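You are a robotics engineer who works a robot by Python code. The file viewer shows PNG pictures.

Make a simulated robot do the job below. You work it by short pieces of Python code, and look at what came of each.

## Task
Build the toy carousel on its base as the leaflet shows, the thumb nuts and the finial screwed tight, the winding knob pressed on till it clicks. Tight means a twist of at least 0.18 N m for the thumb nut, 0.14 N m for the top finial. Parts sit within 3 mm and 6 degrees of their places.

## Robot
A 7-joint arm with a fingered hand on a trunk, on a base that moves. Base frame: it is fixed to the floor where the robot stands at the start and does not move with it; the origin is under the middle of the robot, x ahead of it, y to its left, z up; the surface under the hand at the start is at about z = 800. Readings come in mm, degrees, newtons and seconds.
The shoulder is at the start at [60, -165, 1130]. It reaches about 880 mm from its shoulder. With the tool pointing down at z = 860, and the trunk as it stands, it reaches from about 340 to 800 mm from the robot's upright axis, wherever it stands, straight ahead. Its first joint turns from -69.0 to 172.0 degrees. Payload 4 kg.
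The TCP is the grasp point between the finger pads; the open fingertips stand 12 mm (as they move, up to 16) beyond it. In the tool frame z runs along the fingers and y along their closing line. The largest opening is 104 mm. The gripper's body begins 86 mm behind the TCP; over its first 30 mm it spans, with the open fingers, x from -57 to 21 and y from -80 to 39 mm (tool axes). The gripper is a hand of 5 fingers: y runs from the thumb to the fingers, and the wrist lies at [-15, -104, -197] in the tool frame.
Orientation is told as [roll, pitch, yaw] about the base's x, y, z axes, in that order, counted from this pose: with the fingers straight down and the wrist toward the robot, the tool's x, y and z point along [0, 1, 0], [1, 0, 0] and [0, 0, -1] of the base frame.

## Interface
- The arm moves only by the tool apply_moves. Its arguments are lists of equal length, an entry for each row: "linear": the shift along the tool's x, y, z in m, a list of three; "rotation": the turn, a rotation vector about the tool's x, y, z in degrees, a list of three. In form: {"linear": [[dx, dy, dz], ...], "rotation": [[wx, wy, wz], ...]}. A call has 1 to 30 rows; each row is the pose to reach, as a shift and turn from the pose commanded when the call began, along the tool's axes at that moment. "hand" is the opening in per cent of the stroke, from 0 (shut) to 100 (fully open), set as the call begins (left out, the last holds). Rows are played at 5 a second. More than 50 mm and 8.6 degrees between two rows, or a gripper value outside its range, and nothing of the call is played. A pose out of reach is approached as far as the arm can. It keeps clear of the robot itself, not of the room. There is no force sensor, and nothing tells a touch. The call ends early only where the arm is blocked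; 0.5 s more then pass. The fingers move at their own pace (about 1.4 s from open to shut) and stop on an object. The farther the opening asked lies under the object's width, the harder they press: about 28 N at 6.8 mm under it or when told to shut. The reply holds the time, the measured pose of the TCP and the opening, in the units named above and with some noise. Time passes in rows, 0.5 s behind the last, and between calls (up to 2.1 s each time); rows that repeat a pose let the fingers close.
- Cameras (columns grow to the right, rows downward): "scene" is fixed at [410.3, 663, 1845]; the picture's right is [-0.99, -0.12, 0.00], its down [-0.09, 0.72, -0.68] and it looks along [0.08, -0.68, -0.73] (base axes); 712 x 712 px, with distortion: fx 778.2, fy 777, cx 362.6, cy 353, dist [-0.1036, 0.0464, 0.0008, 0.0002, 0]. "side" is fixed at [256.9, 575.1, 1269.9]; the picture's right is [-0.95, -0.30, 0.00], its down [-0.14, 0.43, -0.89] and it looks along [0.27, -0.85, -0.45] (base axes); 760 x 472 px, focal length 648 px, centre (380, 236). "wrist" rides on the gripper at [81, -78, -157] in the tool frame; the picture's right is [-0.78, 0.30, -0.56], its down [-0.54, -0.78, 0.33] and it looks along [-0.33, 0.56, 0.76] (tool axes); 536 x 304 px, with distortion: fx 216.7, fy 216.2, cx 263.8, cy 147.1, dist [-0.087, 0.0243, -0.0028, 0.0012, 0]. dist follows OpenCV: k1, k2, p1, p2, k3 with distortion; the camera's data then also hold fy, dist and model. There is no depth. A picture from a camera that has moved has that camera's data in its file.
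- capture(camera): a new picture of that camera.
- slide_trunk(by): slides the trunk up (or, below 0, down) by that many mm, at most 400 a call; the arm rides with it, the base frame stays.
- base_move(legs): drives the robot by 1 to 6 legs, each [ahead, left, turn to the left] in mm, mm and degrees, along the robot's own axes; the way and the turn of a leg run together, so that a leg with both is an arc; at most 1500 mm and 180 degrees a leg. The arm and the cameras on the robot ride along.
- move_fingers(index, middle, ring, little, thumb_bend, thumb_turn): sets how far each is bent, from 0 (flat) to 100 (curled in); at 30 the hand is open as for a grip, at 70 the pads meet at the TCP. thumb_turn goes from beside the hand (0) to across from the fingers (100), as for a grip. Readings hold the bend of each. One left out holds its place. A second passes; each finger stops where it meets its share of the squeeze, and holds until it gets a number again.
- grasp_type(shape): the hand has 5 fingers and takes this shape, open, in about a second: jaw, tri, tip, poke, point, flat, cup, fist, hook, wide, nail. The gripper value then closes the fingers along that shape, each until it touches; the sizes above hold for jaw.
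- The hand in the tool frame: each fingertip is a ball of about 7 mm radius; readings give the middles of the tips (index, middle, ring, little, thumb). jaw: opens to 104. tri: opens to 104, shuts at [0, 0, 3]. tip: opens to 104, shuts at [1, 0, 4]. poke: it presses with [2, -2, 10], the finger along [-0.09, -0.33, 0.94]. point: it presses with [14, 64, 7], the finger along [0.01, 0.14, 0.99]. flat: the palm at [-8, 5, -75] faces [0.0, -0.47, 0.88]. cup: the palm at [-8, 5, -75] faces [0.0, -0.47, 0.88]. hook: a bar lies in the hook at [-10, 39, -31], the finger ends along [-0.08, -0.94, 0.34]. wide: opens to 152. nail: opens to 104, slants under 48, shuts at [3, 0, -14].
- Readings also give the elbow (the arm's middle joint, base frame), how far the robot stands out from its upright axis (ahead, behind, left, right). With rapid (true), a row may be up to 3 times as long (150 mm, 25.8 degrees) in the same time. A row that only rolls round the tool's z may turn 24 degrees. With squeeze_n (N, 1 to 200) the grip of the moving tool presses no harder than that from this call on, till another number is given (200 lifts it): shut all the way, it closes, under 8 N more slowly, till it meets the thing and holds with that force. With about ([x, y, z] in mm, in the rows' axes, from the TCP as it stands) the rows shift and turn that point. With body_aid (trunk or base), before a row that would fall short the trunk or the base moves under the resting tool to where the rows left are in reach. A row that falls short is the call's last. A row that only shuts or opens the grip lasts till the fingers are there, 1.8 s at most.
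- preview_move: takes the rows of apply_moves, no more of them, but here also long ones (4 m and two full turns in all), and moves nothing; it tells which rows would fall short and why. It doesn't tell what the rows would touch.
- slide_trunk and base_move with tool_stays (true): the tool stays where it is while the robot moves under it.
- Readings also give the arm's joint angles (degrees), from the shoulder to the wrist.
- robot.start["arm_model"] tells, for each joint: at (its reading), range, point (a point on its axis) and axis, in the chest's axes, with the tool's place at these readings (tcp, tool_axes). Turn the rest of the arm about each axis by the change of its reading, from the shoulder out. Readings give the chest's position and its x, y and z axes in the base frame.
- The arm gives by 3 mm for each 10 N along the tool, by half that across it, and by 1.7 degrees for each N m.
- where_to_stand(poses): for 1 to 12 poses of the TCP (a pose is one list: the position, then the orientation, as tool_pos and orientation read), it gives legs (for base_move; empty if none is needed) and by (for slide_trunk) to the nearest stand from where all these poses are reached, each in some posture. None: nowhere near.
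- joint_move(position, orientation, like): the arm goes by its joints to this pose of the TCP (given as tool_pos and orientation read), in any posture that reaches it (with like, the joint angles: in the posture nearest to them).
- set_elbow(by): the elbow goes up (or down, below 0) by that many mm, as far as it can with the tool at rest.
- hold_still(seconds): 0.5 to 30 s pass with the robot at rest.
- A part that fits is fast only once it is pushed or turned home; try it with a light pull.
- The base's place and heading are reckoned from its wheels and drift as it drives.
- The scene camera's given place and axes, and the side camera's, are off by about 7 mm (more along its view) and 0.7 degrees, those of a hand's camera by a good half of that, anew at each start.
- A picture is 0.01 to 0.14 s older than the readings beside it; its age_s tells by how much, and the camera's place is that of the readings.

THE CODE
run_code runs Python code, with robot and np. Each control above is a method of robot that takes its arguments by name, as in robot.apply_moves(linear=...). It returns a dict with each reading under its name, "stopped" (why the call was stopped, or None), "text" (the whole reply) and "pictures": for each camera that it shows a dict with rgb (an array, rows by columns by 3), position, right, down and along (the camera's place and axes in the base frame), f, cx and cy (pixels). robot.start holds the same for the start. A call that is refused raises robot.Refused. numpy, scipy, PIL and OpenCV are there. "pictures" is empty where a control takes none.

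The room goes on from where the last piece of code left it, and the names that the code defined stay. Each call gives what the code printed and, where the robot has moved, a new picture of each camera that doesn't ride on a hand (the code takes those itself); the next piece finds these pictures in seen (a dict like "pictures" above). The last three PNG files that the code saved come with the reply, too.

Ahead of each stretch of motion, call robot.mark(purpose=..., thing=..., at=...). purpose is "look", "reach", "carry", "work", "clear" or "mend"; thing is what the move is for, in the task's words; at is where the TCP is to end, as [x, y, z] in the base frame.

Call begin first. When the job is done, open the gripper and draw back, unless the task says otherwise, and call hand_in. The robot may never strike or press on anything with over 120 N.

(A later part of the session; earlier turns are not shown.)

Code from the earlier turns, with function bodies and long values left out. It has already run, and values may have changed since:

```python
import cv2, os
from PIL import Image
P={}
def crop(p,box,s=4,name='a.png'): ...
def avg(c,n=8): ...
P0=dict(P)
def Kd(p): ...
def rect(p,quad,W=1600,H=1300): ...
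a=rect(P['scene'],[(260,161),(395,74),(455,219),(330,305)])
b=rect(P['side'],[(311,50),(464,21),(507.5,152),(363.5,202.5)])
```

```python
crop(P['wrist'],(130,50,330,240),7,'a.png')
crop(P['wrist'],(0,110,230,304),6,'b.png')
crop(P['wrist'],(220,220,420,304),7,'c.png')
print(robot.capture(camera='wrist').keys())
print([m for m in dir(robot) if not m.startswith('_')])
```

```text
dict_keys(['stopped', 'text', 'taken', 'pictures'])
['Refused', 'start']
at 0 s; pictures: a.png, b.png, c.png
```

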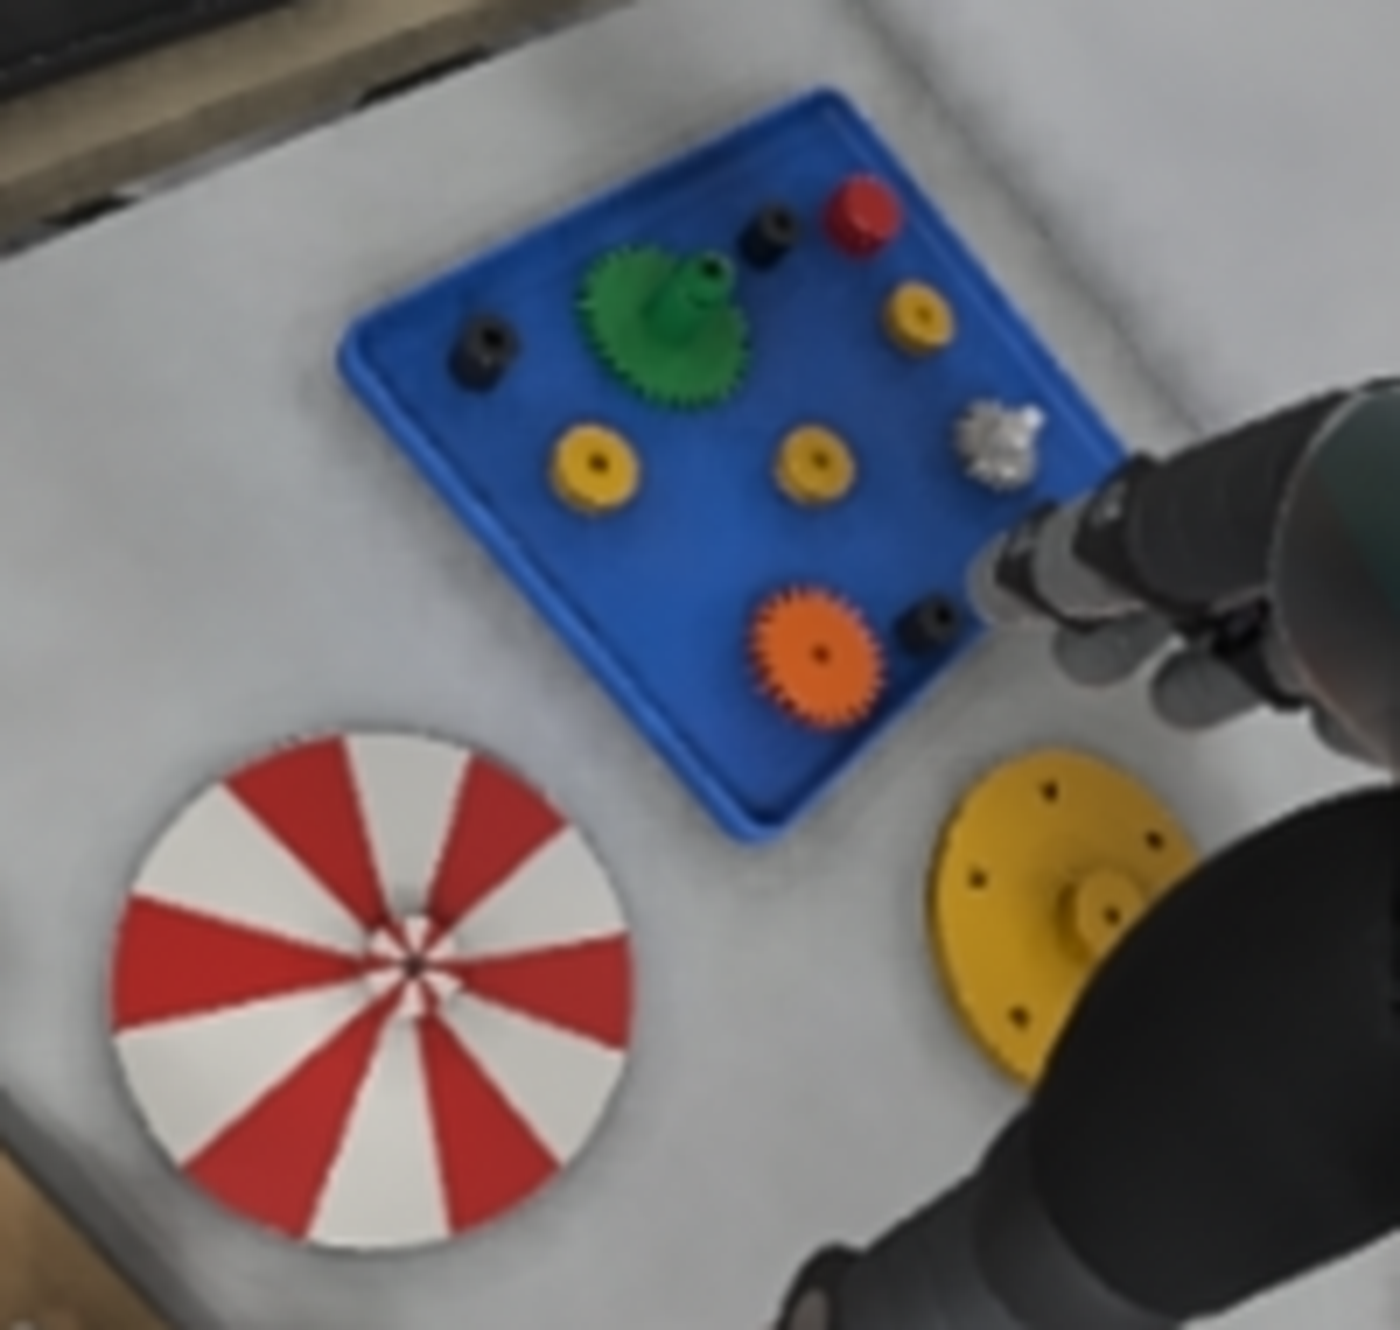

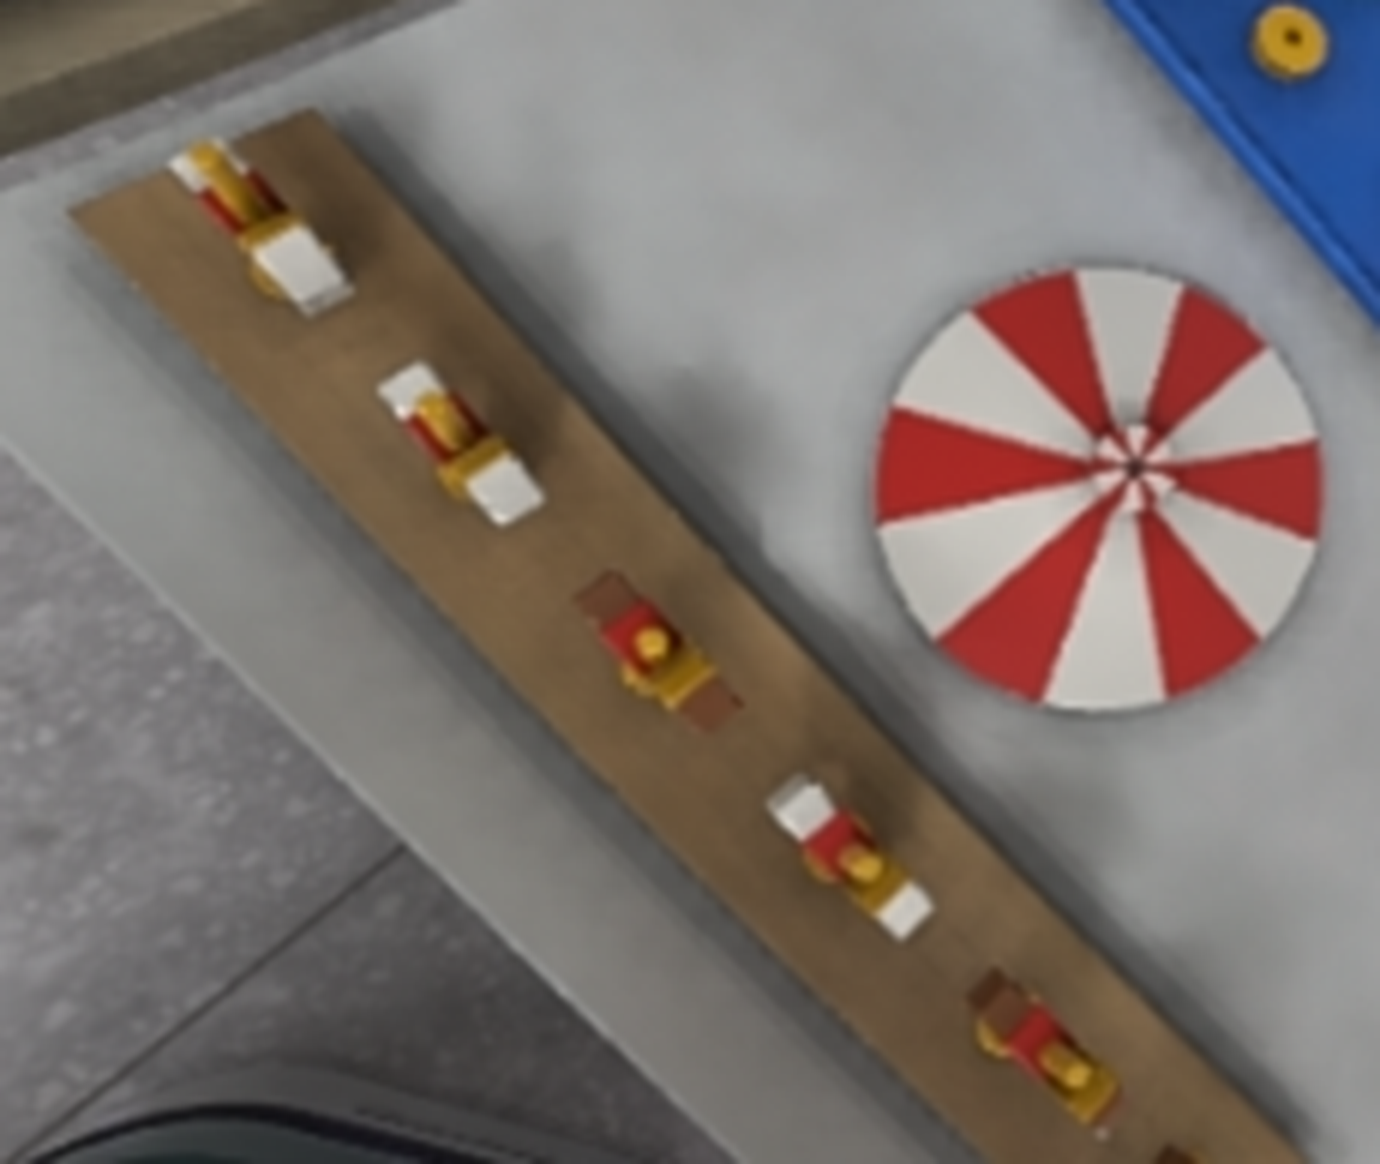

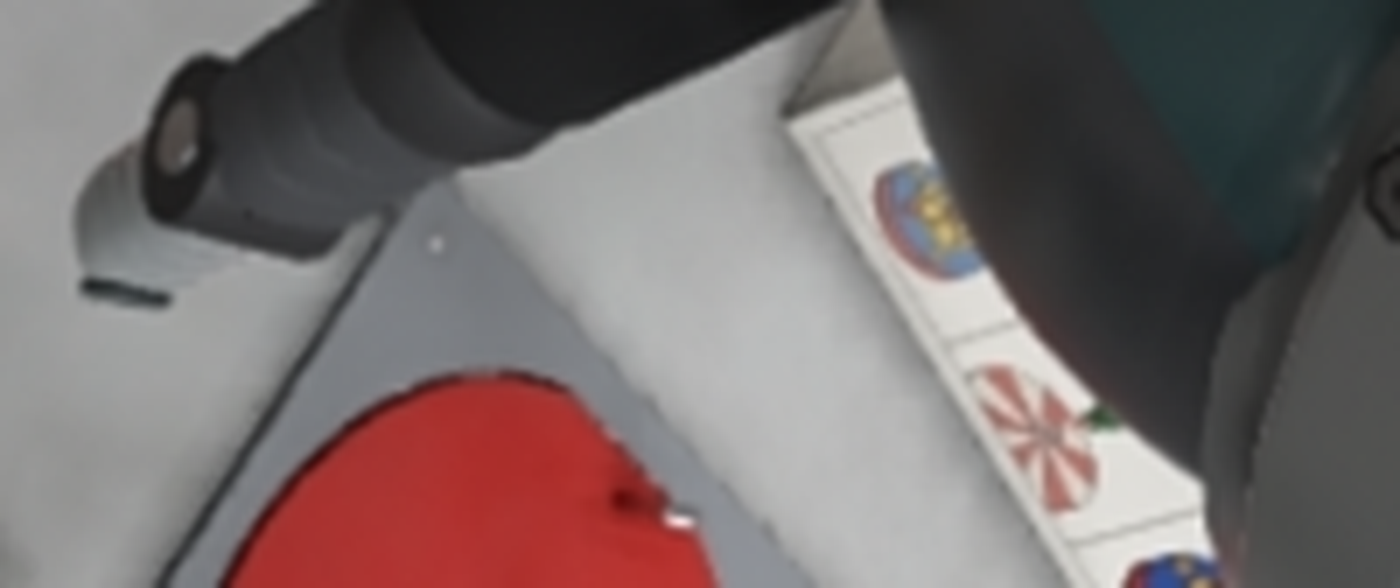

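```python
lib=r'''
import numpy as np, cv2, pickle
from PIL import Image, ImageDraw
from scipy.spatial.transform import Rotation as Rot, Slerp
from scipy.optimize import least_squares
from scipy import ndimage as ndi
np.set_printoptions(precision=2,suppress=True,linewidth=160)
A=lambda *a: np.array(a if len(a)>1 else a[0],float)
R0=np.array([[0,1,0],[1,0,0],[0,0,-1.]]).T
def o2R(o): return Rot.from_euler('xyz',o,degrees=True).as_matrix()@R0
def R2o(R): return Rot.from_matrix(R@R0.T).as_euler('xyz',degrees=True)
def rv(v): return Rot.from_rotvec(np.radians(v)).as_matrix()
def Rz(a): return rv(A(0,0,a))
def orth(M):
    u,s,vt=np.linalg.svd(M); return u@vt
def camRt(v,cor=None,vc=None):
    R=v['R']; t=v['t']
    c=(CAL[v['cam']] if cor is None else cor)
    if vc is None: vc=v.get('vc')
    if vc is not None: c=c+vc
    return R@rv(c[:3]), t+R@c[3:6]
def pr(v,X,cor=None,vc=None):
    R,t=camRt(v,cor,vc); X=np.asarray(X,float); Y=(X.reshape(-1,3)-t)@R
    x=Y[:,0]/Y[:,2]; y=Y[:,1]/Y[:,2]; k1,k2,p1,p2,k3=v['d']; r2=x*x+y*y
    s=1+k1*r2+k2*r2*r2
    xd=x*s+2*p1*x*y+p2*(r2+2*x*x); yd=y*s+p1*(r2+2*y*y)+2*p2*x*y
    K=v['K']; o=np.c_[K[0,0]*xd+K[0,2]+PP,K[1,1]*yd+K[1,2]+PP]
    return o[0] if X.ndim==1 else o
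PP=-0.5
def ray(v,uv):
    R,t=camRt(v); uv=np.asarray(uv,float)
    n=cv2.undistortPointsIter((uv-PP).reshape(-1,1,2),v['K'],v['d'],None,None,(3,50,1e-9)).reshape(-1,2)
    d=np.c_[n,np.ones(len(n))]@R.T; d/=np.linalg.norm(d,axis=1)[:,None]
    return t,(d[0] if uv.ndim==1 else d)
def onz(v,uv,z):
    t,d=ray(v,uv); return t+d*((z-t[2])/d[...,2])[...,None]
def tri(obs):
    M=np.zeros((3,3)); b=np.zeros(3)
    for v,uv in obs:
        t,d=ray(v,uv); Q=np.eye(3)-np.outer(d,d); M+=Q; b+=Q@t
    X=np.linalg.solve(M,b)
    r=least_squares(lambda X:np.concatenate([pr(v,X)-uv for v,uv in obs]),X)
    return r.x,r.fun
def mkview(p,cam):
    K=np.array([[p['f'],0,p['cx']],[0,p.get('fy',p['f']),p['cy']],[0,0,1.]])
    return dict(cam=cam,rgb=p['rgb'],K=K,d=np.array(p.get('dist',np.zeros(5)),float),R=orth(np.c_[p['right'],p['down'],p['along']]),t=np.array(p['position'],float))
def cp(box0,s,X,Y): return A(box0[0]+X/s-0.5,box0[1]+Y/s-0.5)
def show(v,box,s,name='a.png',pts=(),lines=(),gain=1,ticks=True,ret=False):
    box=[int(round(b)) for b in box]
    a=v['rgb'] if gain==1 else (255*(v['rgb']/255.)**(1/gain)).astype(np.uint8)
    im=Image.fromarray(a).crop(box); im=im.resize((int(im.width*s),int(im.height*s)),Image.BICUBIC)
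    D=ImageDraw.Draw(im); f=lambda u:((u[0]+.5-box[0])*s,(u[1]+.5-box[1])*s)
    for l in lines:
        D.line([f(u) for u in l],fill=(0,255,255),width=1)
    for u in pts:
        x,y=f(u); D.line([x-4,y,x+4,y],fill=(255,0,255)); D.line([x,y-4,x,y+4],fill=(255,0,255))
    if ticks:
        st=10 if s>=5 else 20
        for x in range(-(-box[0]//st)*st,box[2],st):
            X=f((x,0))[0]; D.line([X,0,X,6],fill=(255,255,0)); D.text((X+2,5),str(x),fill=(255,255,0))
        for y in range(-(-box[1]//st)*st,box[3],st):
            Y=f((0,y))[1]; D.line([0,Y,6,Y],fill=(255,255,0)); D.text((8,Y-5),str(y),fill=(255,255,0))
    if ret: return im
    im.save(name)
def around(v,X,h,s,name='a.png',P3=(),L3=(),**k):
    u=pr(v,X); hx,hy=(h,h) if np.isscalar(h) else h
    x0=int(round(u[0]-hx)); y0=int(round(u[1]-hy))
    return show(v,(x0,y0,x0+2*hx,y0+2*hy),s,name,pts=[pr(v,p) for p in P3],lines=[pr(v,l) for l in L3],**k)
def tile(ims,name,cols=None):
    cols=cols or len(ims); w=max(i.width for i in ims); h=max(i.height for i in ims)
    T=Image.new('RGB',(cols*(w+4),-(-len(ims)//cols)*(h+4)))
    for k,i in enumerate(ims): T.paste(i,((k%cols)*(w+4),(k//cols)*(h+4)))
    T.save(name)
def circ(c,r,R=np.eye(3),n=60):
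    a=np.linspace(0,2*np.pi,n+1); return A(c)+np.c_[r*np.cos(a),r*np.sin(a),0*a]@R.T
def blob(v,uv,r=2.5,sign=-1):
    g=v['rgb'].astype(float).max(2)*sign; uv=A(uv)
    for it in range(6):
        o=np.arange(-r-1,r+1.01,.25); dx,dy=np.meshgrid(o,o); rr=np.hypot(dx,dy)
        I=ndi.map_coordinates(g,[uv[1]+dy,uv[0]+dx],order=1)
        bg=np.median(I[(rr>r)&(rr<r+1)]); pk=I[rr<r].max()
        w=np.clip(I-(bg+.3*(pk-bg)),0,None)*(rr<=r)
        if w.sum()<=0: break
        uv=uv+A((w*dx).sum(),(w*dy).sum())/w.sum()
    return uv
'''
open('lib0.py','w').write(lib); exec(lib)
CAL={c:np.zeros(6) for c in ['scene','side','wrist']}
V={'sc0':mkview(P0['scene'],'scene'),'sd0':mkview(P0['side'],'side'),'w0':mkview(P0['wrist'],'wrist')}
OBS={}
def add(vn,b,s,d,ref=None,sig=0.3):
    for k,(X,Y) in d.items():
        u=cp(b,s,X,Y)
        if ref:
            u2=blob(V[vn],u,ref)
            if np.linalg.norm(u2-u)<1: u=u2
            else: print('far',vn,k,u2-u)
        OBS.setdefault(k,{})[vn]=(u,sig)
add('sd0',(360,140),5,dict(scr1=(143,517),scr2=(1025,469),scr3=(721,727),pc1=(76,523),pc2=(1085,470),pc3=(742,766),idl=(711,480),pin=(823,521),stA=(570,512),stC=(815,344),stB=(371,326)),sig=.6)
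add('sd0',(360,140),5,dict(dk1=(1165,252),dkbig=(913,238)),ref=4,sig=.25)
add('sc0',(345,220),5,dict(scr1=(106,693),scr2=(836,525),scr3=(633,897),pc1=(47,709),pc2=(882,521),pc3=(655,940),idl=(587,611),pin=(686,652),stA=(491,713),stC=(657,441)),sig=.6)
add('sc0',(345,220),5,dict(dk1=(931,228),dkbig=(710,232)),ref=4,sig=.25)
add('sd0',(40,160),4.5,dict(n1=(392,460),n2=(609,519),n3=(644,653),s1=(291,546),s2=(505,713),s3=(793,428),org=(846,506),grn=(418,540),plat=(1101,330),h0=(1140,302),h1=(1234,338),h2=(1203,401),h3=(1067,426),h4=(966,385),h5=(1009,323)),ref=3,sig=.25)
add('sd0',(40,160),4.5,dict(wht=(553,348),knob=(243,495),col=(1186,46),fin=(1077,62),can=(1205,684)),sig=.5)
add('sc0',(85,265),5,dict(n1=(332,774),n2=(578,828),n3=(689,1002),s1=(309,921),s2=(611,1111),s3=(707,686),org=(796,781),grn=(462,937),plat=(951,490),h0=(957,415),h2=(1071,560),h3=(950,616),h4=(831,569),h5=(838,467)),ref=3,sig=.25)
add('sc0',(85,265),5,dict(wht=(452,635),knob=(221,850),col=(940,108),fin=(792,70)),sig=.5)
add('w0',(130,50),7,dict(n1=(923,315),n2=(819,459),n3=(598,463),s1=(779,222),s2=(492,336),s3=(941,612),org=(821,654),grn=(712,270),plat=(1112,915),h2=(1019,1017),h3=(977,879),h4=(1049,791),h5=(1155,839)),ref=2,sig=.25)
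add('w0',(130,50),7,dict(wht=(1034,413),knob=(869,207),can=(414,965)),sig=.5)
add('w0',(220,220),7,dict(scr1=(436,243),lf1=(787,122)),sig=.5)
add('sd0',(310,10),5,dict(lf1=(270,963),lf2=(989,710)),sig=.6)
# horses' pole tops, rack corners, canopy rim corners
add('sc0',(275,385),5,dict(can=(267,385),H1=(341,875),H2=(449,692),H3=(552,511),H4=(647,362),H5=(737,209),H6=(821,68),rk1=(211,1072),rk2=(366,1142),rk3=(910,168),rk4=(779,115),c0=(264,252),c1=(369,271),c2=(444,329),c3=(480,416),c4=(456,503),c5=(379,570),c6=(274,597),c7=(165,579),c8=(87,518),c9=(57,424),c10=(90,343),c11=(166,277)),sig=.5)
add('sd0',(220,240),4.5,dict(H1=(232,627),H2=(443,480),H3=(629,354),H4=(791,243),H5=(935,145),H6=(1062,56),rk1=(61,940),rk3=(1180,257),c0=(449,257),c1=(560,284),c2=(621,334),c7=(342,532),c8=(224,496),c9=(162,437),c10=(172,361),c11=(235,305)),sig=.5)
add('w0',(0,110),6,dict(H1=(203,157),H2=(430,405),H3=(652,642),H4=(863,865),H5=(1074,1073),rk1=(316,109),rk2=(68,212)),sig=.5)
for k,o in OBS.items():
    if len(o)>1:
        X,r=tri([(V[n],u) for n,(u,s) in o.items()]); print(k,X,r)
```

```text
scr1 [ 523.79 -304.34  794.38] [-1.    0.11  0.15 -0.18 -0.12  1.12]
scr2 [ 255.91 -426.31  794.24] [ 0.13 -0.02 -0.16  0.03]
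scr3 [ 328.27 -228.39  795.79] [-0.07  0.02  0.09 -0.03]
pc1 [ 543.17 -295.68  793.13] [-0.83  0.29  0.91 -0.45]
pc2 [ 237.51 -430.9   794.38] [-0.15  0.03  0.18 -0.03]
pc3 [ 319.95 -210.46  795.  ] [-0.1   0.02  0.12 -0.04]
idl [ 350.1  -351.28  811.67] [-0.2   0.05  0.24 -0.07]
pin [ 313.33 -335.61  810.72] [-0.1   0.02  0.13 -0.03]
stA [ 382.94 -277.45  831.4 ] [-0.36  0.09  0.42 -0.14]
stC [ 328.02 -428.23  828.53] [-0.08  0.02  0.1  -0.03]
dk1 [ 216.97 -589.78  810.74] [ 0.16 -0.02 -0.19  0.03]
dkbig [ 307.24 -575.14  810.85] [-0.16  0.03  0.18 -0.04]
n1 [ 865.45 -104.39  809.22] [-2.65 -0.48  1.67 -0.34 -0.17  2.69]
n2 [775.81 -92.22 809.43] [-2.42 -0.51  1.37 -0.2  -0.27  2.55]
n3 [721.04 -27.27 810.29] [-2.56 -0.43  1.6  -0.26 -0.19  2.47]
s1 [851.24 -38.96 815.81] [-2.56 -0.44  1.8  -0.31  0.02  2.47]
s2 [733.04  20.29 816.83] [-2.71 -0.33  2.   -0.45 -0.04  2.32]
s3 [ 746.36 -154.38  814.59] [-2.28 -0.42  1.15 -0.16 -0.26  2.37]
org [ 707.51 -120.35  810.49] [-2.17 -0.46  0.99 -0.1  -0.32  2.38]
grn [790.11 -23.44 838.78] [-2.82 -0.57  1.91 -0.3  -0.15  2.7 ]
plat [ 682.98 -256.88  811.51] [-1.67 -0.38  0.33 -0.17 -0.58  2.18]
h0 [ 692.03 -309.59  794.97] [-0.75  0.32  0.78 -0.48]
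h2 [ 637.05 -240.1   798.79] [-1.6  -0.33  0.14 -0.09 -0.51  2.25]
h3 [ 674.   -208.34  799.33] [-1.98 -0.26  0.74 -0.21 -0.34  2.16]
h4 [ 720.6 -224.8  799.7] [-1.8  -0.42  0.56 -0.11 -0.46  2.24]
h5 [ 729.16 -275.13  798.09] [-1.94 -0.31  0.67 -0.39 -0.66  2.22]
wht [ 832.81 -150.98  833.18] [-2.64 -0.72  1.34 -0.26 -0.59  2.99]
knob [891.26 -65.47 812.94] [-2.52 -0.51  1.74 -0.17  0.14  2.56]
col [ 713.86 -410.53  857.65] [-0.84  0.33  0.84 -0.47]
fin [ 788.26 -463.04  822.89] [-0.58  0.24  0.56 -0.34]
can [553.07 -49.73 818.65] [-1.72 -0.16 -0.1   1.65  0.74 -0.05]
lf1 [ 621.75 -466.79  784.58] [-0.12  1.78 -1.24 -0.07]
H1 [498.24 153.05 882.9 ] [ 1.64 -0.42 -2.18 -0.11 -0.14  1.43]
H2 [476.38  92.75 882.42] [ 1.26 -0.02 -1.87 -0.15 -0.01  1.26]
H3 [454.26  31.25 881.68] [ 0.75  1.71 -1.64 -0.9   0.5   1.64]
H4 [431.83 -28.26 880.58] [ 0.56  0.5  -1.58 -0.13  0.23  1.34]
H5 [409.41 -90.58 878.85] [ 0.27  0.85 -1.15 -0.15  0.48  1.1 ]
H6 [ 386.77 -155.33  876.34] [ 0.18 -0.07 -0.14  0.04]
rk1 [533.72 176.36 807.07] [ 1.64 -2.39 -2.53  0.79 -0.71  1.77]
rk2 [489.45 195.4  806.53] [-0.37 -0.07 -0.15  0.29]
rk3 [ 351.7  -177.4   802.22] [ 0.47 -0.16 -0.38  0.1 ]
c0 [ 565.8  -120.86  795.05] [ 0.74 -0.46 -0.65  0.28]
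c1 [ 529.32 -118.81  793.54] [ 1.01 -0.59 -0.87  0.35]
c2 [501.52 -96.14 795.69] [ 0.78 -0.44 -0.66  0.26]
c7 [572.93 -30.12 750.42] [ 8.8  -6.53 -7.55  3.67]
c8 [610.54 -43.24 748.53] [ 3.52 -2.72 -3.08  1.55]
c9 [634.72 -66.36 752.75] [-2.27  1.75  2.02 -1.02]
c10 [630.33 -78.3  776.  ] [-5.99  4.46  5.34 -2.61]
c11 [610.84 -91.91 793.15] [-8.93  6.26  7.92 -3.7 ]
at 0 s; pictures: none, as the robot has not moved
```

```python
for k in ['c7','c8','c9','c10','c11']: OBS[k].pop('sd0')
add('sd0',(220,240),4.5,dict(c6=(342,532),c7=(224,496),c8=(162,437),c9=(172,361),c10=(235,305),c11=(340,265)),sig=.5)
for X,Y in [(341,737),(472,752),(568,823),(630,933),(625,1052),(561,1169),(452,1234),(306,1241),(181,1167),(115,1032),(131,893),(222,780)]:
    u=cp((130,50),7,X,Y); ks=['c%d'%i for i in range(12)]
    d=[np.linalg.norm(pr(V['w0'],onz(V['sc0'],OBS[k]['sc0'][0],798))-u) for k in ks]
    OBS[ks[int(np.argmin(d))]]['w0']=(u,.4)
lib1=r'''
from scipy.sparse import lil_matrix
ZG=[]   # groups of equal height
VG=[]   # groups on one vertical
PT={}
PRI={'scene':A(.45,.45,.45,4.5,4.5,7),'side':A(.45,.45,.45,4.5,4.5,7),'wrist':A(.3,.3,.3,2.5,2.5,4)}
VSIG=A(.07,.07,.07,.25,.25,.25)
EXTRA=[]
def BA(verbose=True):
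    names=[k for k,o in OBS.items() if len(o)>1]
    cams=list(CAL); wv=sorted({n for k in names for n in OBS[k] if V[n]['cam']=='wrist' or V[n].get('T') is not None and k.startswith('@')})
    def Xw(k,X,v,vc):
        if not k.startswith('@'): return X
        p,R=v['T']
        if v['cam']=='wrist':
            Rc,tc=v['R'],v['t']; return tc+Rc@vc[3:]+Rc@rv(vc[:3])@Rc.T@(p+R@X-tc)
        return p+vc[3:]+rv(vc[:3])@R@X
    for k in names:
        if k not in PT:
            PT[k]=tri([(V[n],u) for n,(u,s) in OBS[k].items()])[0]
    x0=np.concatenate([CAL[c] for c in cams]+[V[n].get('vq',np.zeros(6)) for n in wv]+[PT[k] for k in names])
    ic={c:6*i for i,c in enumerate(cams)}; iv={n:18+6*i for i,n in enumerate(wv)}; o=18+6*len(wv); ip={k:o+3*i for i,k in enumerate(names)}
    byv={}
    for k in names:
        for n,(u,s) in OBS[k].items(): byv.setdefault(n,[]).append((k,u,s))
    def f(x,S=None):
        r=[]; dep=[]
        for n,l in byv.items():
            v=V[n]; vc=x[iv[n]:iv[n]+6] if n in iv else np.zeros(6)
            X=np.array([Xw(k,x[ip[k]:ip[k]+3],v,vc) for k,u,s in l])
            e=(pr(v,X,x[ic[v['cam']]:ic[v['cam']]+6],vc if v['cam']=='wrist' else np.zeros(6))-np.array([u for k,u,s in l]))/np.array([s for k,u,s in l])[:,None]
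            r.append(e.ravel())
            if S is not None:
                for k,u,s in l:
                    d=list(range(ic[v['cam']],ic[v['cam']]+6))+list(range(ip[k],ip[k]+3))+(list(range(iv[n],iv[n]+6)) if n in iv else [])
                    dep+=[(d,(k,n,s))]*2
        for c in cams: r.append(x[ic[c]:ic[c]+6]/PRI[c]); dep+=[([ic[c]+j],None) for j in range(6)]
        for n in wv: r.append(x[iv[n]:iv[n]+6]/V[n].get('sig',VSIG)); dep+=[([iv[n]+j],None) for j in range(6)]
        for g in ZG:
            g=[k for k in g if k in ip]
            if len(g)<2: continue
            z=np.array([x[ip[k]+2] for k in g]); r.append((z-z.mean())/.15); dep+=[([ip[k]+2 for k in g],None)]*len(g)
        for g in VG:
            if all(k in ip for k in g):
                a,b=ip[g[0]],ip[g[1]]; r.append((x[a:a+2]-x[b:b+2])/.1); dep+=[([a,b,a+1,b+1],None)]*2
        for k,X,s in EXTRA:
            if k in ip: r.append((x[ip[k]:ip[k]+3]-X)/s); dep+=[([ip[k]+j],None) for j in range(3)]
        if S is not None: S+=dep
        return np.concatenate(r)
    dep=[]; r=f(x0,dep); S=lil_matrix((len(r),len(x0)),dtype=int)
    for i,(d,_) in enumerate(dep): S[i,d]=1
    from scipy.optimize._numdiff import approx_derivative, group_columns
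    G=group_columns(S.tocsc()); x=x0.copy()
    for it in range(15):
        r=f(x); J=approx_derivative(f,x,method='2-point',abs_step=1e-4,sparsity=(S,G)).toarray()
        w=np.array([1/np.sqrt(1+(e/2)**2) if t is not None else 1 for e,(d,t) in zip(r,dep)])
        Jw=J*w[:,None]; H=Jw.T@Jw+1e-8*np.eye(len(x)); dx=-np.linalg.solve(H,Jw.T@(r*w)); x+=dx
        if np.abs(dx).max()<2e-3: break
    r=f(x); C=np.linalg.inv(H); sd=np.sqrt(np.diag(C))
    for c in cams: CAL[c]=x[ic[c]:ic[c]+6].copy()
    for n in wv:
        V[n]['vq']=x[iv[n]:iv[n]+6].copy()
        if V[n]['cam']=='wrist': V[n]['vc']=V[n]['vq']
    for k in names: PT[k]=x[ip[k]:ip[k]+3].copy()
    global SD; SD={k:sd[ip[k]:ip[k]+3] for k in names}
    if verbose:
        e=np.array([a*t[2] for a,(d,t) in zip(r,dep) if t]); print('rms px',e.std(),'n',len(e),'chi',np.mean(r**2))
        for c in cams: print(c,CAL[c],'+-',sd[ic[c]:ic[c]+6])
        print('outl',[(t[0],t[1],round(a*t[2],2)) for a,(d,t) in zip(r,dep) if t and abs(a)>3])
'''
open('lib1.py','w').write(lib1); exec(lib1)
ZG+= [['n1','n2','n3'],['s1','s2','s3'],['h%d'%i for i in range(6)],['c%d'%i for i in range(12)],['H%d'%i for i in range(1,7)],['rk1','rk2','rk3','rk4'],['scr1','scr2','scr3'],['pc1','pc2','pc3'],['stA','stB','stC'],['dk1','dkbig']]
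BA()
for k in PT: print(k,PT[k],SD[k])
```

```text
rms px 0.2283802758791849 n 276 chi 0.21105200446561695
scene [ 0.03 -0.06 -0.04  1.34  1.18  4.26] +- [0.16 0.17 0.19 3.04 3.13 5.81]
side [ 0.18 -0.13 -0.13 -1.63 -1.34 -8.15] +- [0.12 0.18 0.15 2.49 2.88 3.84]
wrist [-0.1  -0.29  0.18  0.48  0.33  1.18] +- [0.2  0.2  0.19 2.26 2.23 3.31]
outl [('H3', 'sc0', np.float64(1.77)), ('rk1', 'sc0', np.float64(-1.79))]
scr1 [ 522.51 -292.81  805.42] [3.58 5.16 4.99]
scr2 [ 258.51 -414.35  805.42] [3.71 6.19 4.99]
scr3 [ 329.83 -219.79  805.42] [3.22 4.77 4.99]
pc1 [ 542.61 -283.93  804.51] [3.7  5.24 5.  ]
pc2 [ 240.2  -420.39  804.51] [3.76 6.28 5.  ]
pc3 [ 321.53 -202.14  804.5 ] [3.19 4.69 4.99]
idl [ 351.66 -340.13  822.39] [3.45 6.15 5.26]
pin [ 315.21 -325.09  821.13] [3.43 6.06 5.26]
stA [ 384.19 -268.37  840.71] [3.29 5.19 4.86]
stC [ 329.9  -414.13  840.7 ] [3.6  6.26 4.86]
dk1 [ 220.56 -572.82  823.98] [4.08 7.32 4.99]
dkbig [ 309.67 -558.36  823.98] [3.91 7.16 4.99]
n1 [864.13 -98.9  815.04] [4.86 3.87 4.69]
n2 [775.02 -87.33 815.03] [4.28 3.67 4.69]
n3 [721.02 -23.51 815.02] [3.9  3.31 4.69]
s1 [850.55 -34.3  820.92] [4.7  3.55 4.64]
s2 [733.43  23.58 820.91] [3.92 3.15 4.63]
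s3 [ 745.14 -148.59  820.93] [4.18 3.96 4.64]
org [ 706.68 -115.18  816.57] [3.96 3.76 4.7 ]
grn [790.02 -19.51 843.28] [4.27 3.37 4.51]
plat [ 680.87 -248.17  820.12] [4.06 4.64 4.8 ]
h0 [ 689.45 -296.18  807.27] [4.18 4.91 4.83]
h2 [ 635.49 -231.95  807.28] [3.81 4.45 4.82]
h3 [ 672.38 -200.95  807.27] [3.93 4.27 4.82]
h4 [ 718.84 -217.46  807.28] [4.21 4.42 4.82]
h5 [ 726.45 -265.66  807.25] [4.32 4.75 4.83]
wht [ 831.2  -144.94  839.37] [4.79 4.21 4.78]
knob [890.05 -60.21 818.51] [5.06 3.87 4.87]
col [ 710.59 -394.3   870.36] [4.56 6.18 4.89]
fin [ 783.75 -445.28  836.63] [5.12 6.77 5.24]
can [553.29 -46.3  823.75] [3.22 3.34 4.65]
lf1 [ 615.72 -441.97  801.57] [4.68 8.46 6.13]
H1 [499.55 154.2  884.94] [2.8  2.63 4.11]
H2 [477.43  93.89 884.96] [2.78 2.69 4.11]
H3 [455.05  33.25 884.95] [2.79 2.84 4.11]
H4 [432.57 -25.94 884.96] [2.83 3.06 4.11]
H5 [410.15 -86.54 884.95] [2.89 3.36 4.12]
H6 [ 387.81 -147.43  884.95] [2.99 3.81 4.11]
rk1 [535.13 177.64 809.26] [3.01 2.75 4.59]
rk2 [488.77 195.44 809.26] [2.9  2.73 4.6 ]
rk3 [ 353.17 -171.91  809.27] [3.1 4.2 4.6]
c0 [ 565.54 -113.38  803.59] [3.35 3.65 4.67]
c1 [ 528.81 -110.07  803.58] [3.23 3.6  4.67]
c2 [501.89 -90.11 803.58] [3.13 3.48 4.66]
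c3 [485.76 -57.66 803.58] [3.07 3.32 4.66]
c4 [489.09 -23.02 803.58] [3.04 3.16 4.66]
c5 [510.02   5.82 803.6 ] [3.06 3.06 4.66]
c6 [540.89  20.39 803.58] [3.11 3.01 4.66]
c7 [576.82  16.81 803.6 ] [3.24 3.05 4.66]
c8 [604.83  -2.47 803.59] [3.38 3.15 4.66]
c9 [620.29 -36.24 803.61] [3.49 3.31 4.66]
c10 [616.25 -69.41 803.59] [3.5  3.46 4.66]
c11 [596.18 -99.62 803.58] [3.46 3.6  4.67]
at 0 s; pictures: none, as the robot has not moved
```

```python
lib2=r'''
AM=robot.start['arm_model']; Q0=A(AM['at']); QR=A(AM['range']); JP=A(AM['point']); JA=A(AM['axis']); JA/=np.linalg.norm(JA,axis=1)[:,None]
TC0=A(AM['tcp']); TA0=orth(A(AM['tool_axes']).T)
def _rod(a,t):
    K=np.array([[0,-a[2],a[1]],[a[2],0,-a[0]],[-a[1],a[0],0]]); return np.eye(3)+np.sin(t)*K+(1-np.cos(t))*K@K
def fk(q,full=False):
    R=np.eye(3); t=np.zeros(3); ps=[]; ax=[]
    for i in range(7):
        ps.append(R@JP[i]+t); ax.append(R@JA[i])
        Ri=_rod(JA[i],np.radians(q[i]-Q0[i])); t=t+R@(JP[i]-Ri@JP[i]); R=R@Ri
    p=R@TC0+t; Rt=R@TA0
    return (p,Rt,A(ps),A(ax)) if full else (p,Rt)
def ik(p,R,q0,it=60,marg=3,mid=0.0):
    q=A(q0).copy(); lo=QR[:,0]+marg; hi=QR[:,1]-marg
    for k in range(it):
        pp,RR,ps,ax=fk(q,True)
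        e=np.r_[p-pp,200*Rot.from_matrix(R@RR.T).as_rotvec()]
        J=np.r_[np.cross(ax,pp-ps).T,200*ax.T]
        g=np.zeros(7)
        if mid:
            u=(q-(lo+hi)/2)/((hi-lo)/2); g=-mid*u**5
        elif np.linalg.norm(e)<.05: break
        free=np.ones(7,bool)
        for _ in range(3):
            Jf=J*free; Ji=Jf.T@np.linalg.inv(Jf@Jf.T+30*np.eye(6)); dq=Ji@e+((np.eye(7)-Ji@Jf)@(g*free))
            dq*=min(1,.3/(np.abs(dq).max()+1e-9)); qn=q+np.degrees(dq)
            bad=((qn<lo)&(dq<0)|(qn>hi)&(dq>0))&free
            if not bad.any(): break
            free&=~bad
        q=np.clip(qn,lo,hi)
    pp,RR=fk(q); return q,np.linalg.norm(np.r_[p-pp,200*Rot.from_matrix(R@RR.T).as_rotvec()])
def Rtool(yaw,tilt=0,pitch=0):
    # tilt>0: the upright leans to the tool's +x (index) side ; pitch>0: the upright leans to the tool's +y (finger) side
    return Rz(yaw)@R0@rv(A(-pitch,0,0))@rv(A(0,tilt,0))
'''
open('lib2.py','w').write(lib2); exec(lib2)
print(Rtool(0,30).T@A(0,0,1),Rtool(0,0,30).T@A(0,0,1))
p,R,ps,ax=fk(Q0,True); print(p,ps,R.T@(ps[5]-p),R.T@ax[6])
sd,sc,w0=V['sd0'],V['sc0'],V['w0']
ax0,_=tri([(sd,cp((360,140),5,592,486)),(sc,cp((345,220),5,478,602))]); print('axle base',ax0,_)
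for nm,a,b in [('idl',(709,521),(585,640)),('pin',(821,559),(682,677)),('A',(564,610),(485,776)),('C',(807,432),(650,505))]:
    print(nm,tri([(sd,cp((360,140),5,*a)),(sc,cp((345,220),5,*b))]))
print('B',onz(sd,cp((360,140),5,367,413),ax0[2]),onz(sd,cp((360,140),5,371,326),840.7))
for nm,a in dict(a=(776,157),b=(1097,114),c=(1165,252),big=(913,238)).items(): print('deck',nm,onz(sd,cp((360,140),5,*a),824))
show(sd,(455,100,515,250),8,'a.png',pts=[pr(sd,ax0+A(0,0,h)) for h in range(0,200,10)])
show(sc,(420,250,470,350),8,'b.png',pts=[pr(sc,ax0+A(0,0,h)) for h in range(0,200,10)])
```

```text
[ 0.5   0.   -0.87] [ 0.    0.5  -0.87]
[512.3 -61.2 -73.5] [[  57.   -92.4    0.3]
 [  57.  -162.4    0.4]
 [ 137.  -225.5   -4.9]
 [ 335.2 -358.7   -8.7]
 [ 371.2 -271.4   35.5]
 [ 407.   -75.5  123.4]
 [ 440.3  -75.7   79.6]] [ -15.02 -104.45 -197.3 ] [0.  0.6 0.8]
axle base [ 390.92 -354.91  807.12] [-0.19  0.05  0.22 -0.07]
idl (array([ 350.98, -338.5 ,  808.86]), array([-0.1 ,  0.02,  0.11, -0.03]))
pin (array([ 314.8 , -325.26,  807.89]), array([-0.2 ,  0.04,  0.24, -0.06]))
A (array([ 383.72, -267.15,  808.77]), array([-0.14,  0.04,  0.16, -0.06]))
C (array([ 329.24, -412.07,  809.48]), array([-0.02,  0.  ,  0.02, -0.01]))
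B [ 472.55 -386.41  807.12] [ 471.66 -382.98  840.7 ]
deck a [ 368.12 -627.53  824.  ]
deck b [ 251.25 -716.38  824.  ]
deck c [ 221.4  -573.67  824.  ]
deck big [ 309.68 -559.14  824.  ]
at 0 s; pictures: a.png, b.png
```

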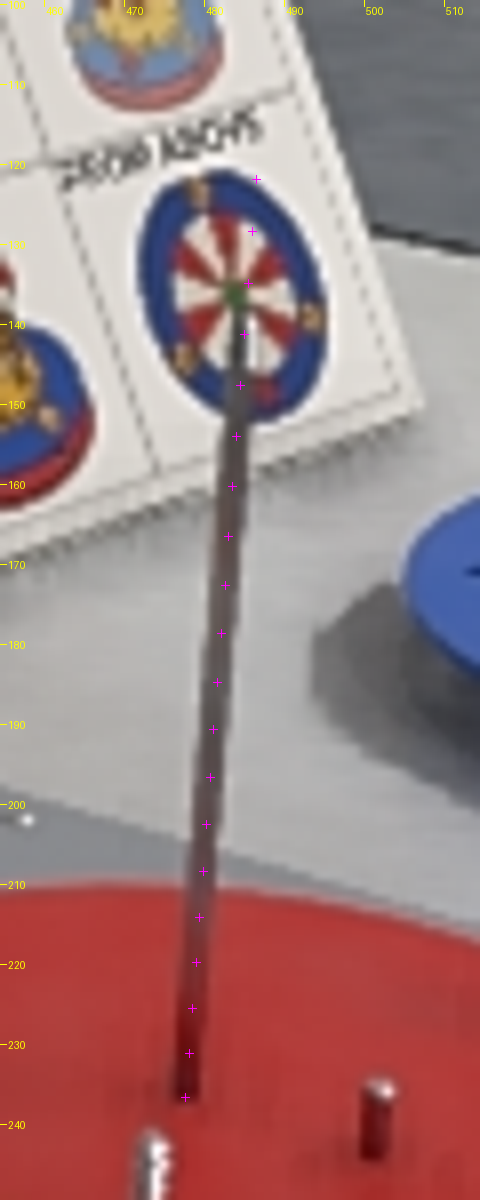

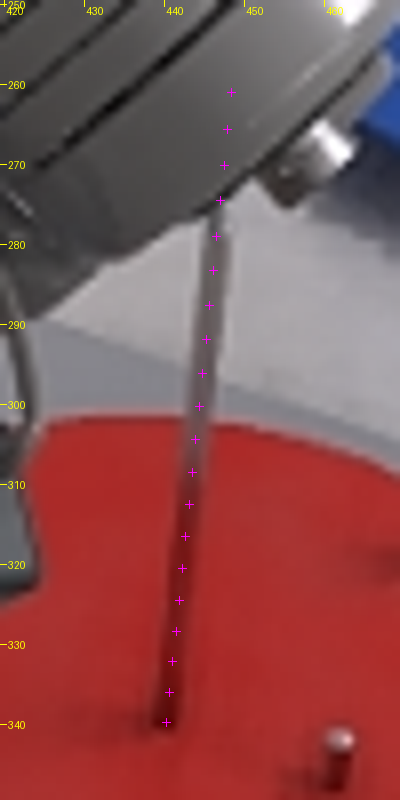

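```python
def toChest(p,R,st):
    bx,by,h,cz=st; Rb=Rz(h); return Rb.T@(A(p)-A(3+bx,-2.4+by,cz)),Rb.T@R
def yawrange(p,st,tilt=0,y0=0,pitch=0):
    q,e=ik(*toChest(p,Rtool(y0,tilt,pitch),st),Q0,it=100,mid=.02); q,e=ik(*toChest(p,Rtool(y0,tilt,pitch),st),q)
    if e>1: return None
    out=[]
    for sg in (-1,1):
        qq=q.copy(); y=y0
        while abs(y)<260:
            q2,e=ik(*toChest(p,Rtool(y+sg*8,tilt,pitch),st),qq,it=8,mid=.02); q2,e=ik(*toChest(p,Rtool(y+sg*8,tilt,pitch),st),q2,it=15)
            if e>1: break
            qq=q2;y+=sg*8
        out.append(y)
    return out
tg=dict(knob=(890,-60,815),grn=(790,-20,830),wht=(831,-145,825),A=(384,-267,840),B=(472,-384,840),C=(329,-412,840),pin=(315,-325,840),top=(391,-355,985),deck=(280,-640,832),H1=(500,154,850),H6=(388,-147,850),fin=(784,-445,820))
for st in [(0,0,0,1129),(100,0,0,1129),(130,60,0,1129),(130,60,0,1200),(150,120,-20,1129)]:
    print(st,{k:yawrange(p,st) for k,p in tg.items()})
    print('  tilt',{k:yawrange(p,st,30) for k,p in dict(grn=tg['grn'],top=tg['top'],bot=(391,-355,835),deck=tg['deck'],plat=(681,-248,815)).items()})
```

```text
(0, 0, 0, 1129) {'knob': None, 'grn': [-24, 16], 'wht': None, 'A': [0, 88], 'B': [-264, 96], 'C': [-264, 104], 'pin': None, 'top': [-264, 8], 'deck': [-80, 80], 'H1': [-88, 64], 'H6': None, 'fin': None}
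  tilt {'grn': [-80, 0], 'top': [-48, 0], 'bot': None, 'deck': None, 'plat': [-144, 0]}
(100, 0, 0, 1129) {'knob': [-32, 8], 'grn': [-80, 32], 'wht': [-80, 16], 'A': None, 'B': [-264, 96], 'C': [-8, 88], 'pin': None, 'top': None, 'deck': [-112, 80], 'H1': [-264, 80], 'H6': None, 'fin': None}
  tilt {'grn': [-112, 16], 'top': [-24, 8], 'bot': None, 'deck': None, 'plat': [-184, 0]}
(130, 60, 0, 1129) {'knob': [-56, 16], 'grn': [-112, 32], 'wht': [-96, 16], 'A': None, 'B': [-264, 104], 'C': [-48, 80], 'pin': None, 'top': None, 'deck': [-248, 72], 'H1': [-264, 88], 'H6': None, 'fin': None}
  tilt {'grn': [-136, 16], 'top': None, 'bot': [-56, 80], 'deck': None, 'plat': [-200, 0]}
(130, 60, 0, 1200) {'knob': [-48, 16], 'grn': [-104, 32], 'wht': [-88, 16], 'A': None, 'B': [-264, 104], 'C': [-264, 72], 'pin': [-16, 72], 'top': None, 'deck': [-112, 40], 'H1': [-264, 88], 'H6': None, 'fin': None}
  tilt {'grn': [-128, 8], 'top': None, 'bot': [-264, 64], 'deck': None, 'plat': None}
(150, 120, -20, 1129) {'knob': [-40, 0], 'grn': [-88, 24], 'wht': [-80, 8], 'A': [-8, 72], 'B': [-168, 72], 'C': [-264, 80], 'pin': [-24, 80], 'top': None, 'deck': [-160, 8], 'H1': [-264, 128], 'H6': None, 'fin': None}
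  tilt {'grn': [-120, 8], 'top': None, 'bot': None, 'deck': None, 'plat': None}
at 0 s; pictures: none, as the robot has not moved
```

```python
lib3=r'''
SH=JP[1].copy(); WR=JP[5].copy(); WT=TA0.T@(WR-TC0)
_q4=np.linspace(0,146,600); _W4=A([JP[3]+_rod(JA[3],np.radians(a-Q0[3]))@(WR-JP[3]) for a in _q4]); _d4=np.linalg.norm(_W4-SH,axis=1); _i4=int(np.argmax(_d4))
def rodv(a,t):
    K=np.array([[0,-a[2],a[1]],[a[2],0,-a[0]],[-a[1],a[0],0]]); return np.eye(3)+np.sin(t)[:,None,None]*K+(1-np.cos(t))[:,None,None]*(K@K)
def angab(k,p,q):
    p=p-np.outer(p@k,k) if p.ndim>1 else p-(p@k)*k; q=q-np.outer(q@k,k) if q.ndim>1 else q-(q@k)*k
    return np.arctan2(np.cross(p,q)@k,(p*q).sum(-1))
def dec3(M,a,b,c,sg):
    # M=Ra Rb Rc
    v=M@c; ca=a@(c-(c@b)*b); sa=a@np.cross(b,c); k=(v@a)-(a@b)*(c@b)
    t2=np.arctan2(sa,ca)+sg*np.arccos(np.clip(k/np.hypot(ca,sa),-1,1))
    R2=rodv(b,t2); t1=angab(a,R2@c,v); R3=np.transpose(rodv(a,t1)@R2,(0,2,1))@M
    t3=angab(c,np.tile(b,(len(M),1)),R3@b); return np.degrees(np.c_[t1,t2,t3])
PS=np.radians(np.arange(-180,180,4.))
def ikall(p,R):
    W=p+R@WT; d=np.linalg.norm(W-SH)
    if d>_d4[_i4]-3 or d<_d4[-1]: return None
    q4=np.interp(-d,-_d4[_i4:],_q4[_i4:]); R4=_rod(JA[3],np.radians(q4-Q0[3])); w=JP[3]+R4@(WR-JP[3])-SH; w/=np.linalg.norm(w)
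    u=(W-SH)/d; e=JP[3]-SH; e=e-(e@w)*w; e/=np.linalg.norm(e); dn=A(0,0,-1.); dn=dn-(dn@u)*u; dn/=np.linalg.norm(dn)
    Rs=rodv(u,PS)@(np.c_[u,dn,np.cross(u,dn)]@np.c_[w,e,np.cross(w,e)].T)
    Rw=np.transpose(Rs@R4,(0,2,1))@(R@TA0.T); out=[]
    for s1 in (1,-1):
        a=dec3(Rs,JA[0],JA[1],JA[2],s1)
        for s2 in (1,-1):
            b=dec3(Rw,JA[4],JA[5],JA[6],s2); q=np.c_[a,np.full(len(a),q4-Q0[3]),b]+Q0; m=QR.mean(1); out.append((q-m+180)%360-180+m)
    q=A(out); mar=np.minimum(q-QR[:,0],QR[:,1]-q); mar[...,3]=np.minimum(90,QR[3,1]-q[...,3])
    return q,mar.min(-1),SH+Rs@(JP[3]-SH)
def toChest(p,R,st):
    bx,by,h,cz=st; Rb=Rz(h); return Rb.T@(A(p)-A(3+bx,-2.4+by,cz)),Rb.T@R
'''
open('lib3.py','w').write(lib3); exec(lib3)
q,m,el=ikall(*fk(Q0)); d=np.abs(q-Q0).max(-1); i=np.unravel_index(d.argmin(),d.shape); print(i,q[i],np.degrees(PS[i[1]]),_d4.max())
BR=i[0]
def yr(p,st,tilt=0,pitch=0,br=None):
    s=''
    for y in range(-180,181,10):
        o=ikall(*toChest(p,Rtool(y,tilt,pitch),st))
        if o is None: s+=' '; continue
        q,m,el=o; ok=(el[:,1]<-120)|(el[:,0]>200)
        mm=np.where(ok,m[BR],-9).max(); m2=np.where(ok,m[BR^1],-9).max()
        s+='#' if mm>15 else '+' if mm>3 else 'o' if m2>3 else '.'
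    return s
hdr=''.join('|' if y%90==0 else '-' for y in range(-180,181,10))
for st in [(0,0,0,1129),(0,0,0,1400),(130,40,0,1129),(130,40,0,1270),(130,40,0,1400)]:
    print('%-8s'%'',hdr,st)
    for k,p in tg.items(): print('%-8s'%k,yr(p,st))
    for k,p in dict(grn=tg['grn'],top=tg['top'],bot=(391,-355,835),deck=tg['deck'],plat=(681,-248,815)).items(): print('%-8s'%('t'+k),yr(p,st,30))
```

```text
(np.int64(2), np.int64(27)) [  85.36   37.93  -61.53  116.65 -119.    103.47 -113.05] -72.0 661.2412818145319
         |--------|--------|--------|--------| (0, 0, 0, 1129)
knob                                          
grn                      ###++                
wht                                           
A        #######++#++++....++++###############
B        ##+++################################
C        ##++++++++++++++++###################
pin      ##++++++++..     ..++++##############
top      +++++.+++++++++++++################++
deck     ############################+++######
H1       ++.......++++++####################++
H6       ###########++++......++++############
fin                                           
tgrn               +########                  
ttop     ...+++++..  ..++###########+++++++++.
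tbot     ++++++++++oo+++#################+++++
tdeck    #######++############         +######
tplat        ##################               
         |--------|--------|--------|--------| (0, 0, 0, 1400)
knob                                          
grn                                           
wht                                           
A        #############++ooo++#################
B         ############+ooo+###########        
C        ##########++oooo+####################
pin      ############+oooo+###################
top      ############++oo++###################
deck       ########+++########                
H1                   .+++++#++++#######       
H6       ###############++ooo++###############
fin                                           
tgrn                                          
ttop     #########+ooo+#######################
tbot     ##########++++############      #####
tdeck    ######+oo+#####                    ##
tplat              ###oo#                     
         |--------|--------|--------|--------| (130, 40, 0, 1129)
knob                  #######+###             
grn              ##############+#######       
wht               ###########+#####           
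A        #+++++..            ..++++###########
B        ###++++++++++++++####################
C        ####++++.......++++##################
pin      ++++.             ..++++############+
top      #+++++++.       ..+++################
deck     ###########################++########
H1       #####+++++++++#######################
H6       +++++++..                 .++++++++++
fin              ##############               
tgrn          +##############+###             
ttop     +++.          .++###############+++++
tbot     +++...      .+++#################++++
tdeck    ######++############        +########
tplat    ++++#######++++############       +++
         |--------|--------|--------|--------| (130, 40, 0, 1270)
knob                     ###+                 
grn                #################          
wht                 #########+###             
A        #######++++++oooo++++################
B        ###########++oo+#####################
C        #######+++oooo+######################
pin      #####+++++oooo+++++##################
top      #+++++++..     ..++++################
deck     ########################       ######
H1       #####++++++++++#####+++++############
H6       ########+++++........+++++###########
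fin                ##########                 
tgrn            ######++++######              
ttop     ++....      ..++################+++++
tbot     #######++oo+#########################
tdeck    #####+oo+########              ######
tplat     ##########+ooo#########             
         |--------|--------|--------|--------| (130, 40, 0, 1400)
knob                                          
grn                    #########              
wht                      ###                  
A        ############+++++####################
B        ##########++oooo+####################
C        ########++oooo+######################
pin      ########+++++++######################
top      #########++oooo++####################
deck     #########+++#######                 #
H1       #++++++++++++######++ooo+############
H6       ###############+++++#################
fin                                           
tgrn               ####+oo###                 
ttop     ######+++oo+#########################
tbot     #####################################
tdeck    #####+oo+#####                    ###
tplat        ########oo+#####
at 0 s; pictures: none, as the robot has not moved
```

```python
print(A([robot.capture(camera='wrist')['pictures']['wrist']['position'] for i in range(4)]))
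def rev(c,prof,R=np.eye(3)): return [circ(A(c)+R@A(0,0,h),r,R) for r,h in prof]
def multi(views,c,L3,h,s,name,P3=(),cols=None,gain=1):
    ims=[]
    for v in views:
        d=np.linalg.norm(camRt(v)[1]-A(c)); pp=v['K'][0,0]/d
        hh=int(h*pp)+1; ss=s/(2*hh)
        ims.append(around(v,c,hh,ss,L3=L3,P3=P3,ret=True,gain=gain))
    if name is None: return ims
    tile(ims,name,cols)
zt=805
g=PT['grn']*A(1,1,0)+A(0,0,zt)
ims=multi([sd,sc,w0],g+A(0,0,15),rev(g,[(30,0),(30,8),(9,8),(9,31),(8,38)]),45,480,None)
o=PT['org']*A(1,1,0)+A(0,0,zt)
ims+=multi([sd,sc,w0],o+A(0,0,8),rev(o,[(24,0),(24,11)]),45,480,None)
o=PT['wht']*A(1,1,0)+A(0,0,zt)
ims+=multi([sd,sc,w0],o+A(0,0,15),rev(o,[(18,0),(18,10),(6,10),(6,24),(4,35)]),45,480,None)
tile(ims,'a.png',3)
ims=[]
for k,hh in [('grn',15),('org',8),('wht',15)]:
    o=PT[k]*A(1,1,0)+A(0,0,zt); ims+=multi([sd,sc,w0],o+A(0,0,hh),[],40,480,None,gain=1.3)
tile(ims,'b.png',3)
```

```text
[[ 439.    15.1 1211.7]
 [ 439.    15.1 1211.7]
 [ 439.    15.1 1211.7]
 [ 439.    15.1 1211.7]]
at 0 s; pictures: a.png, b.png
```

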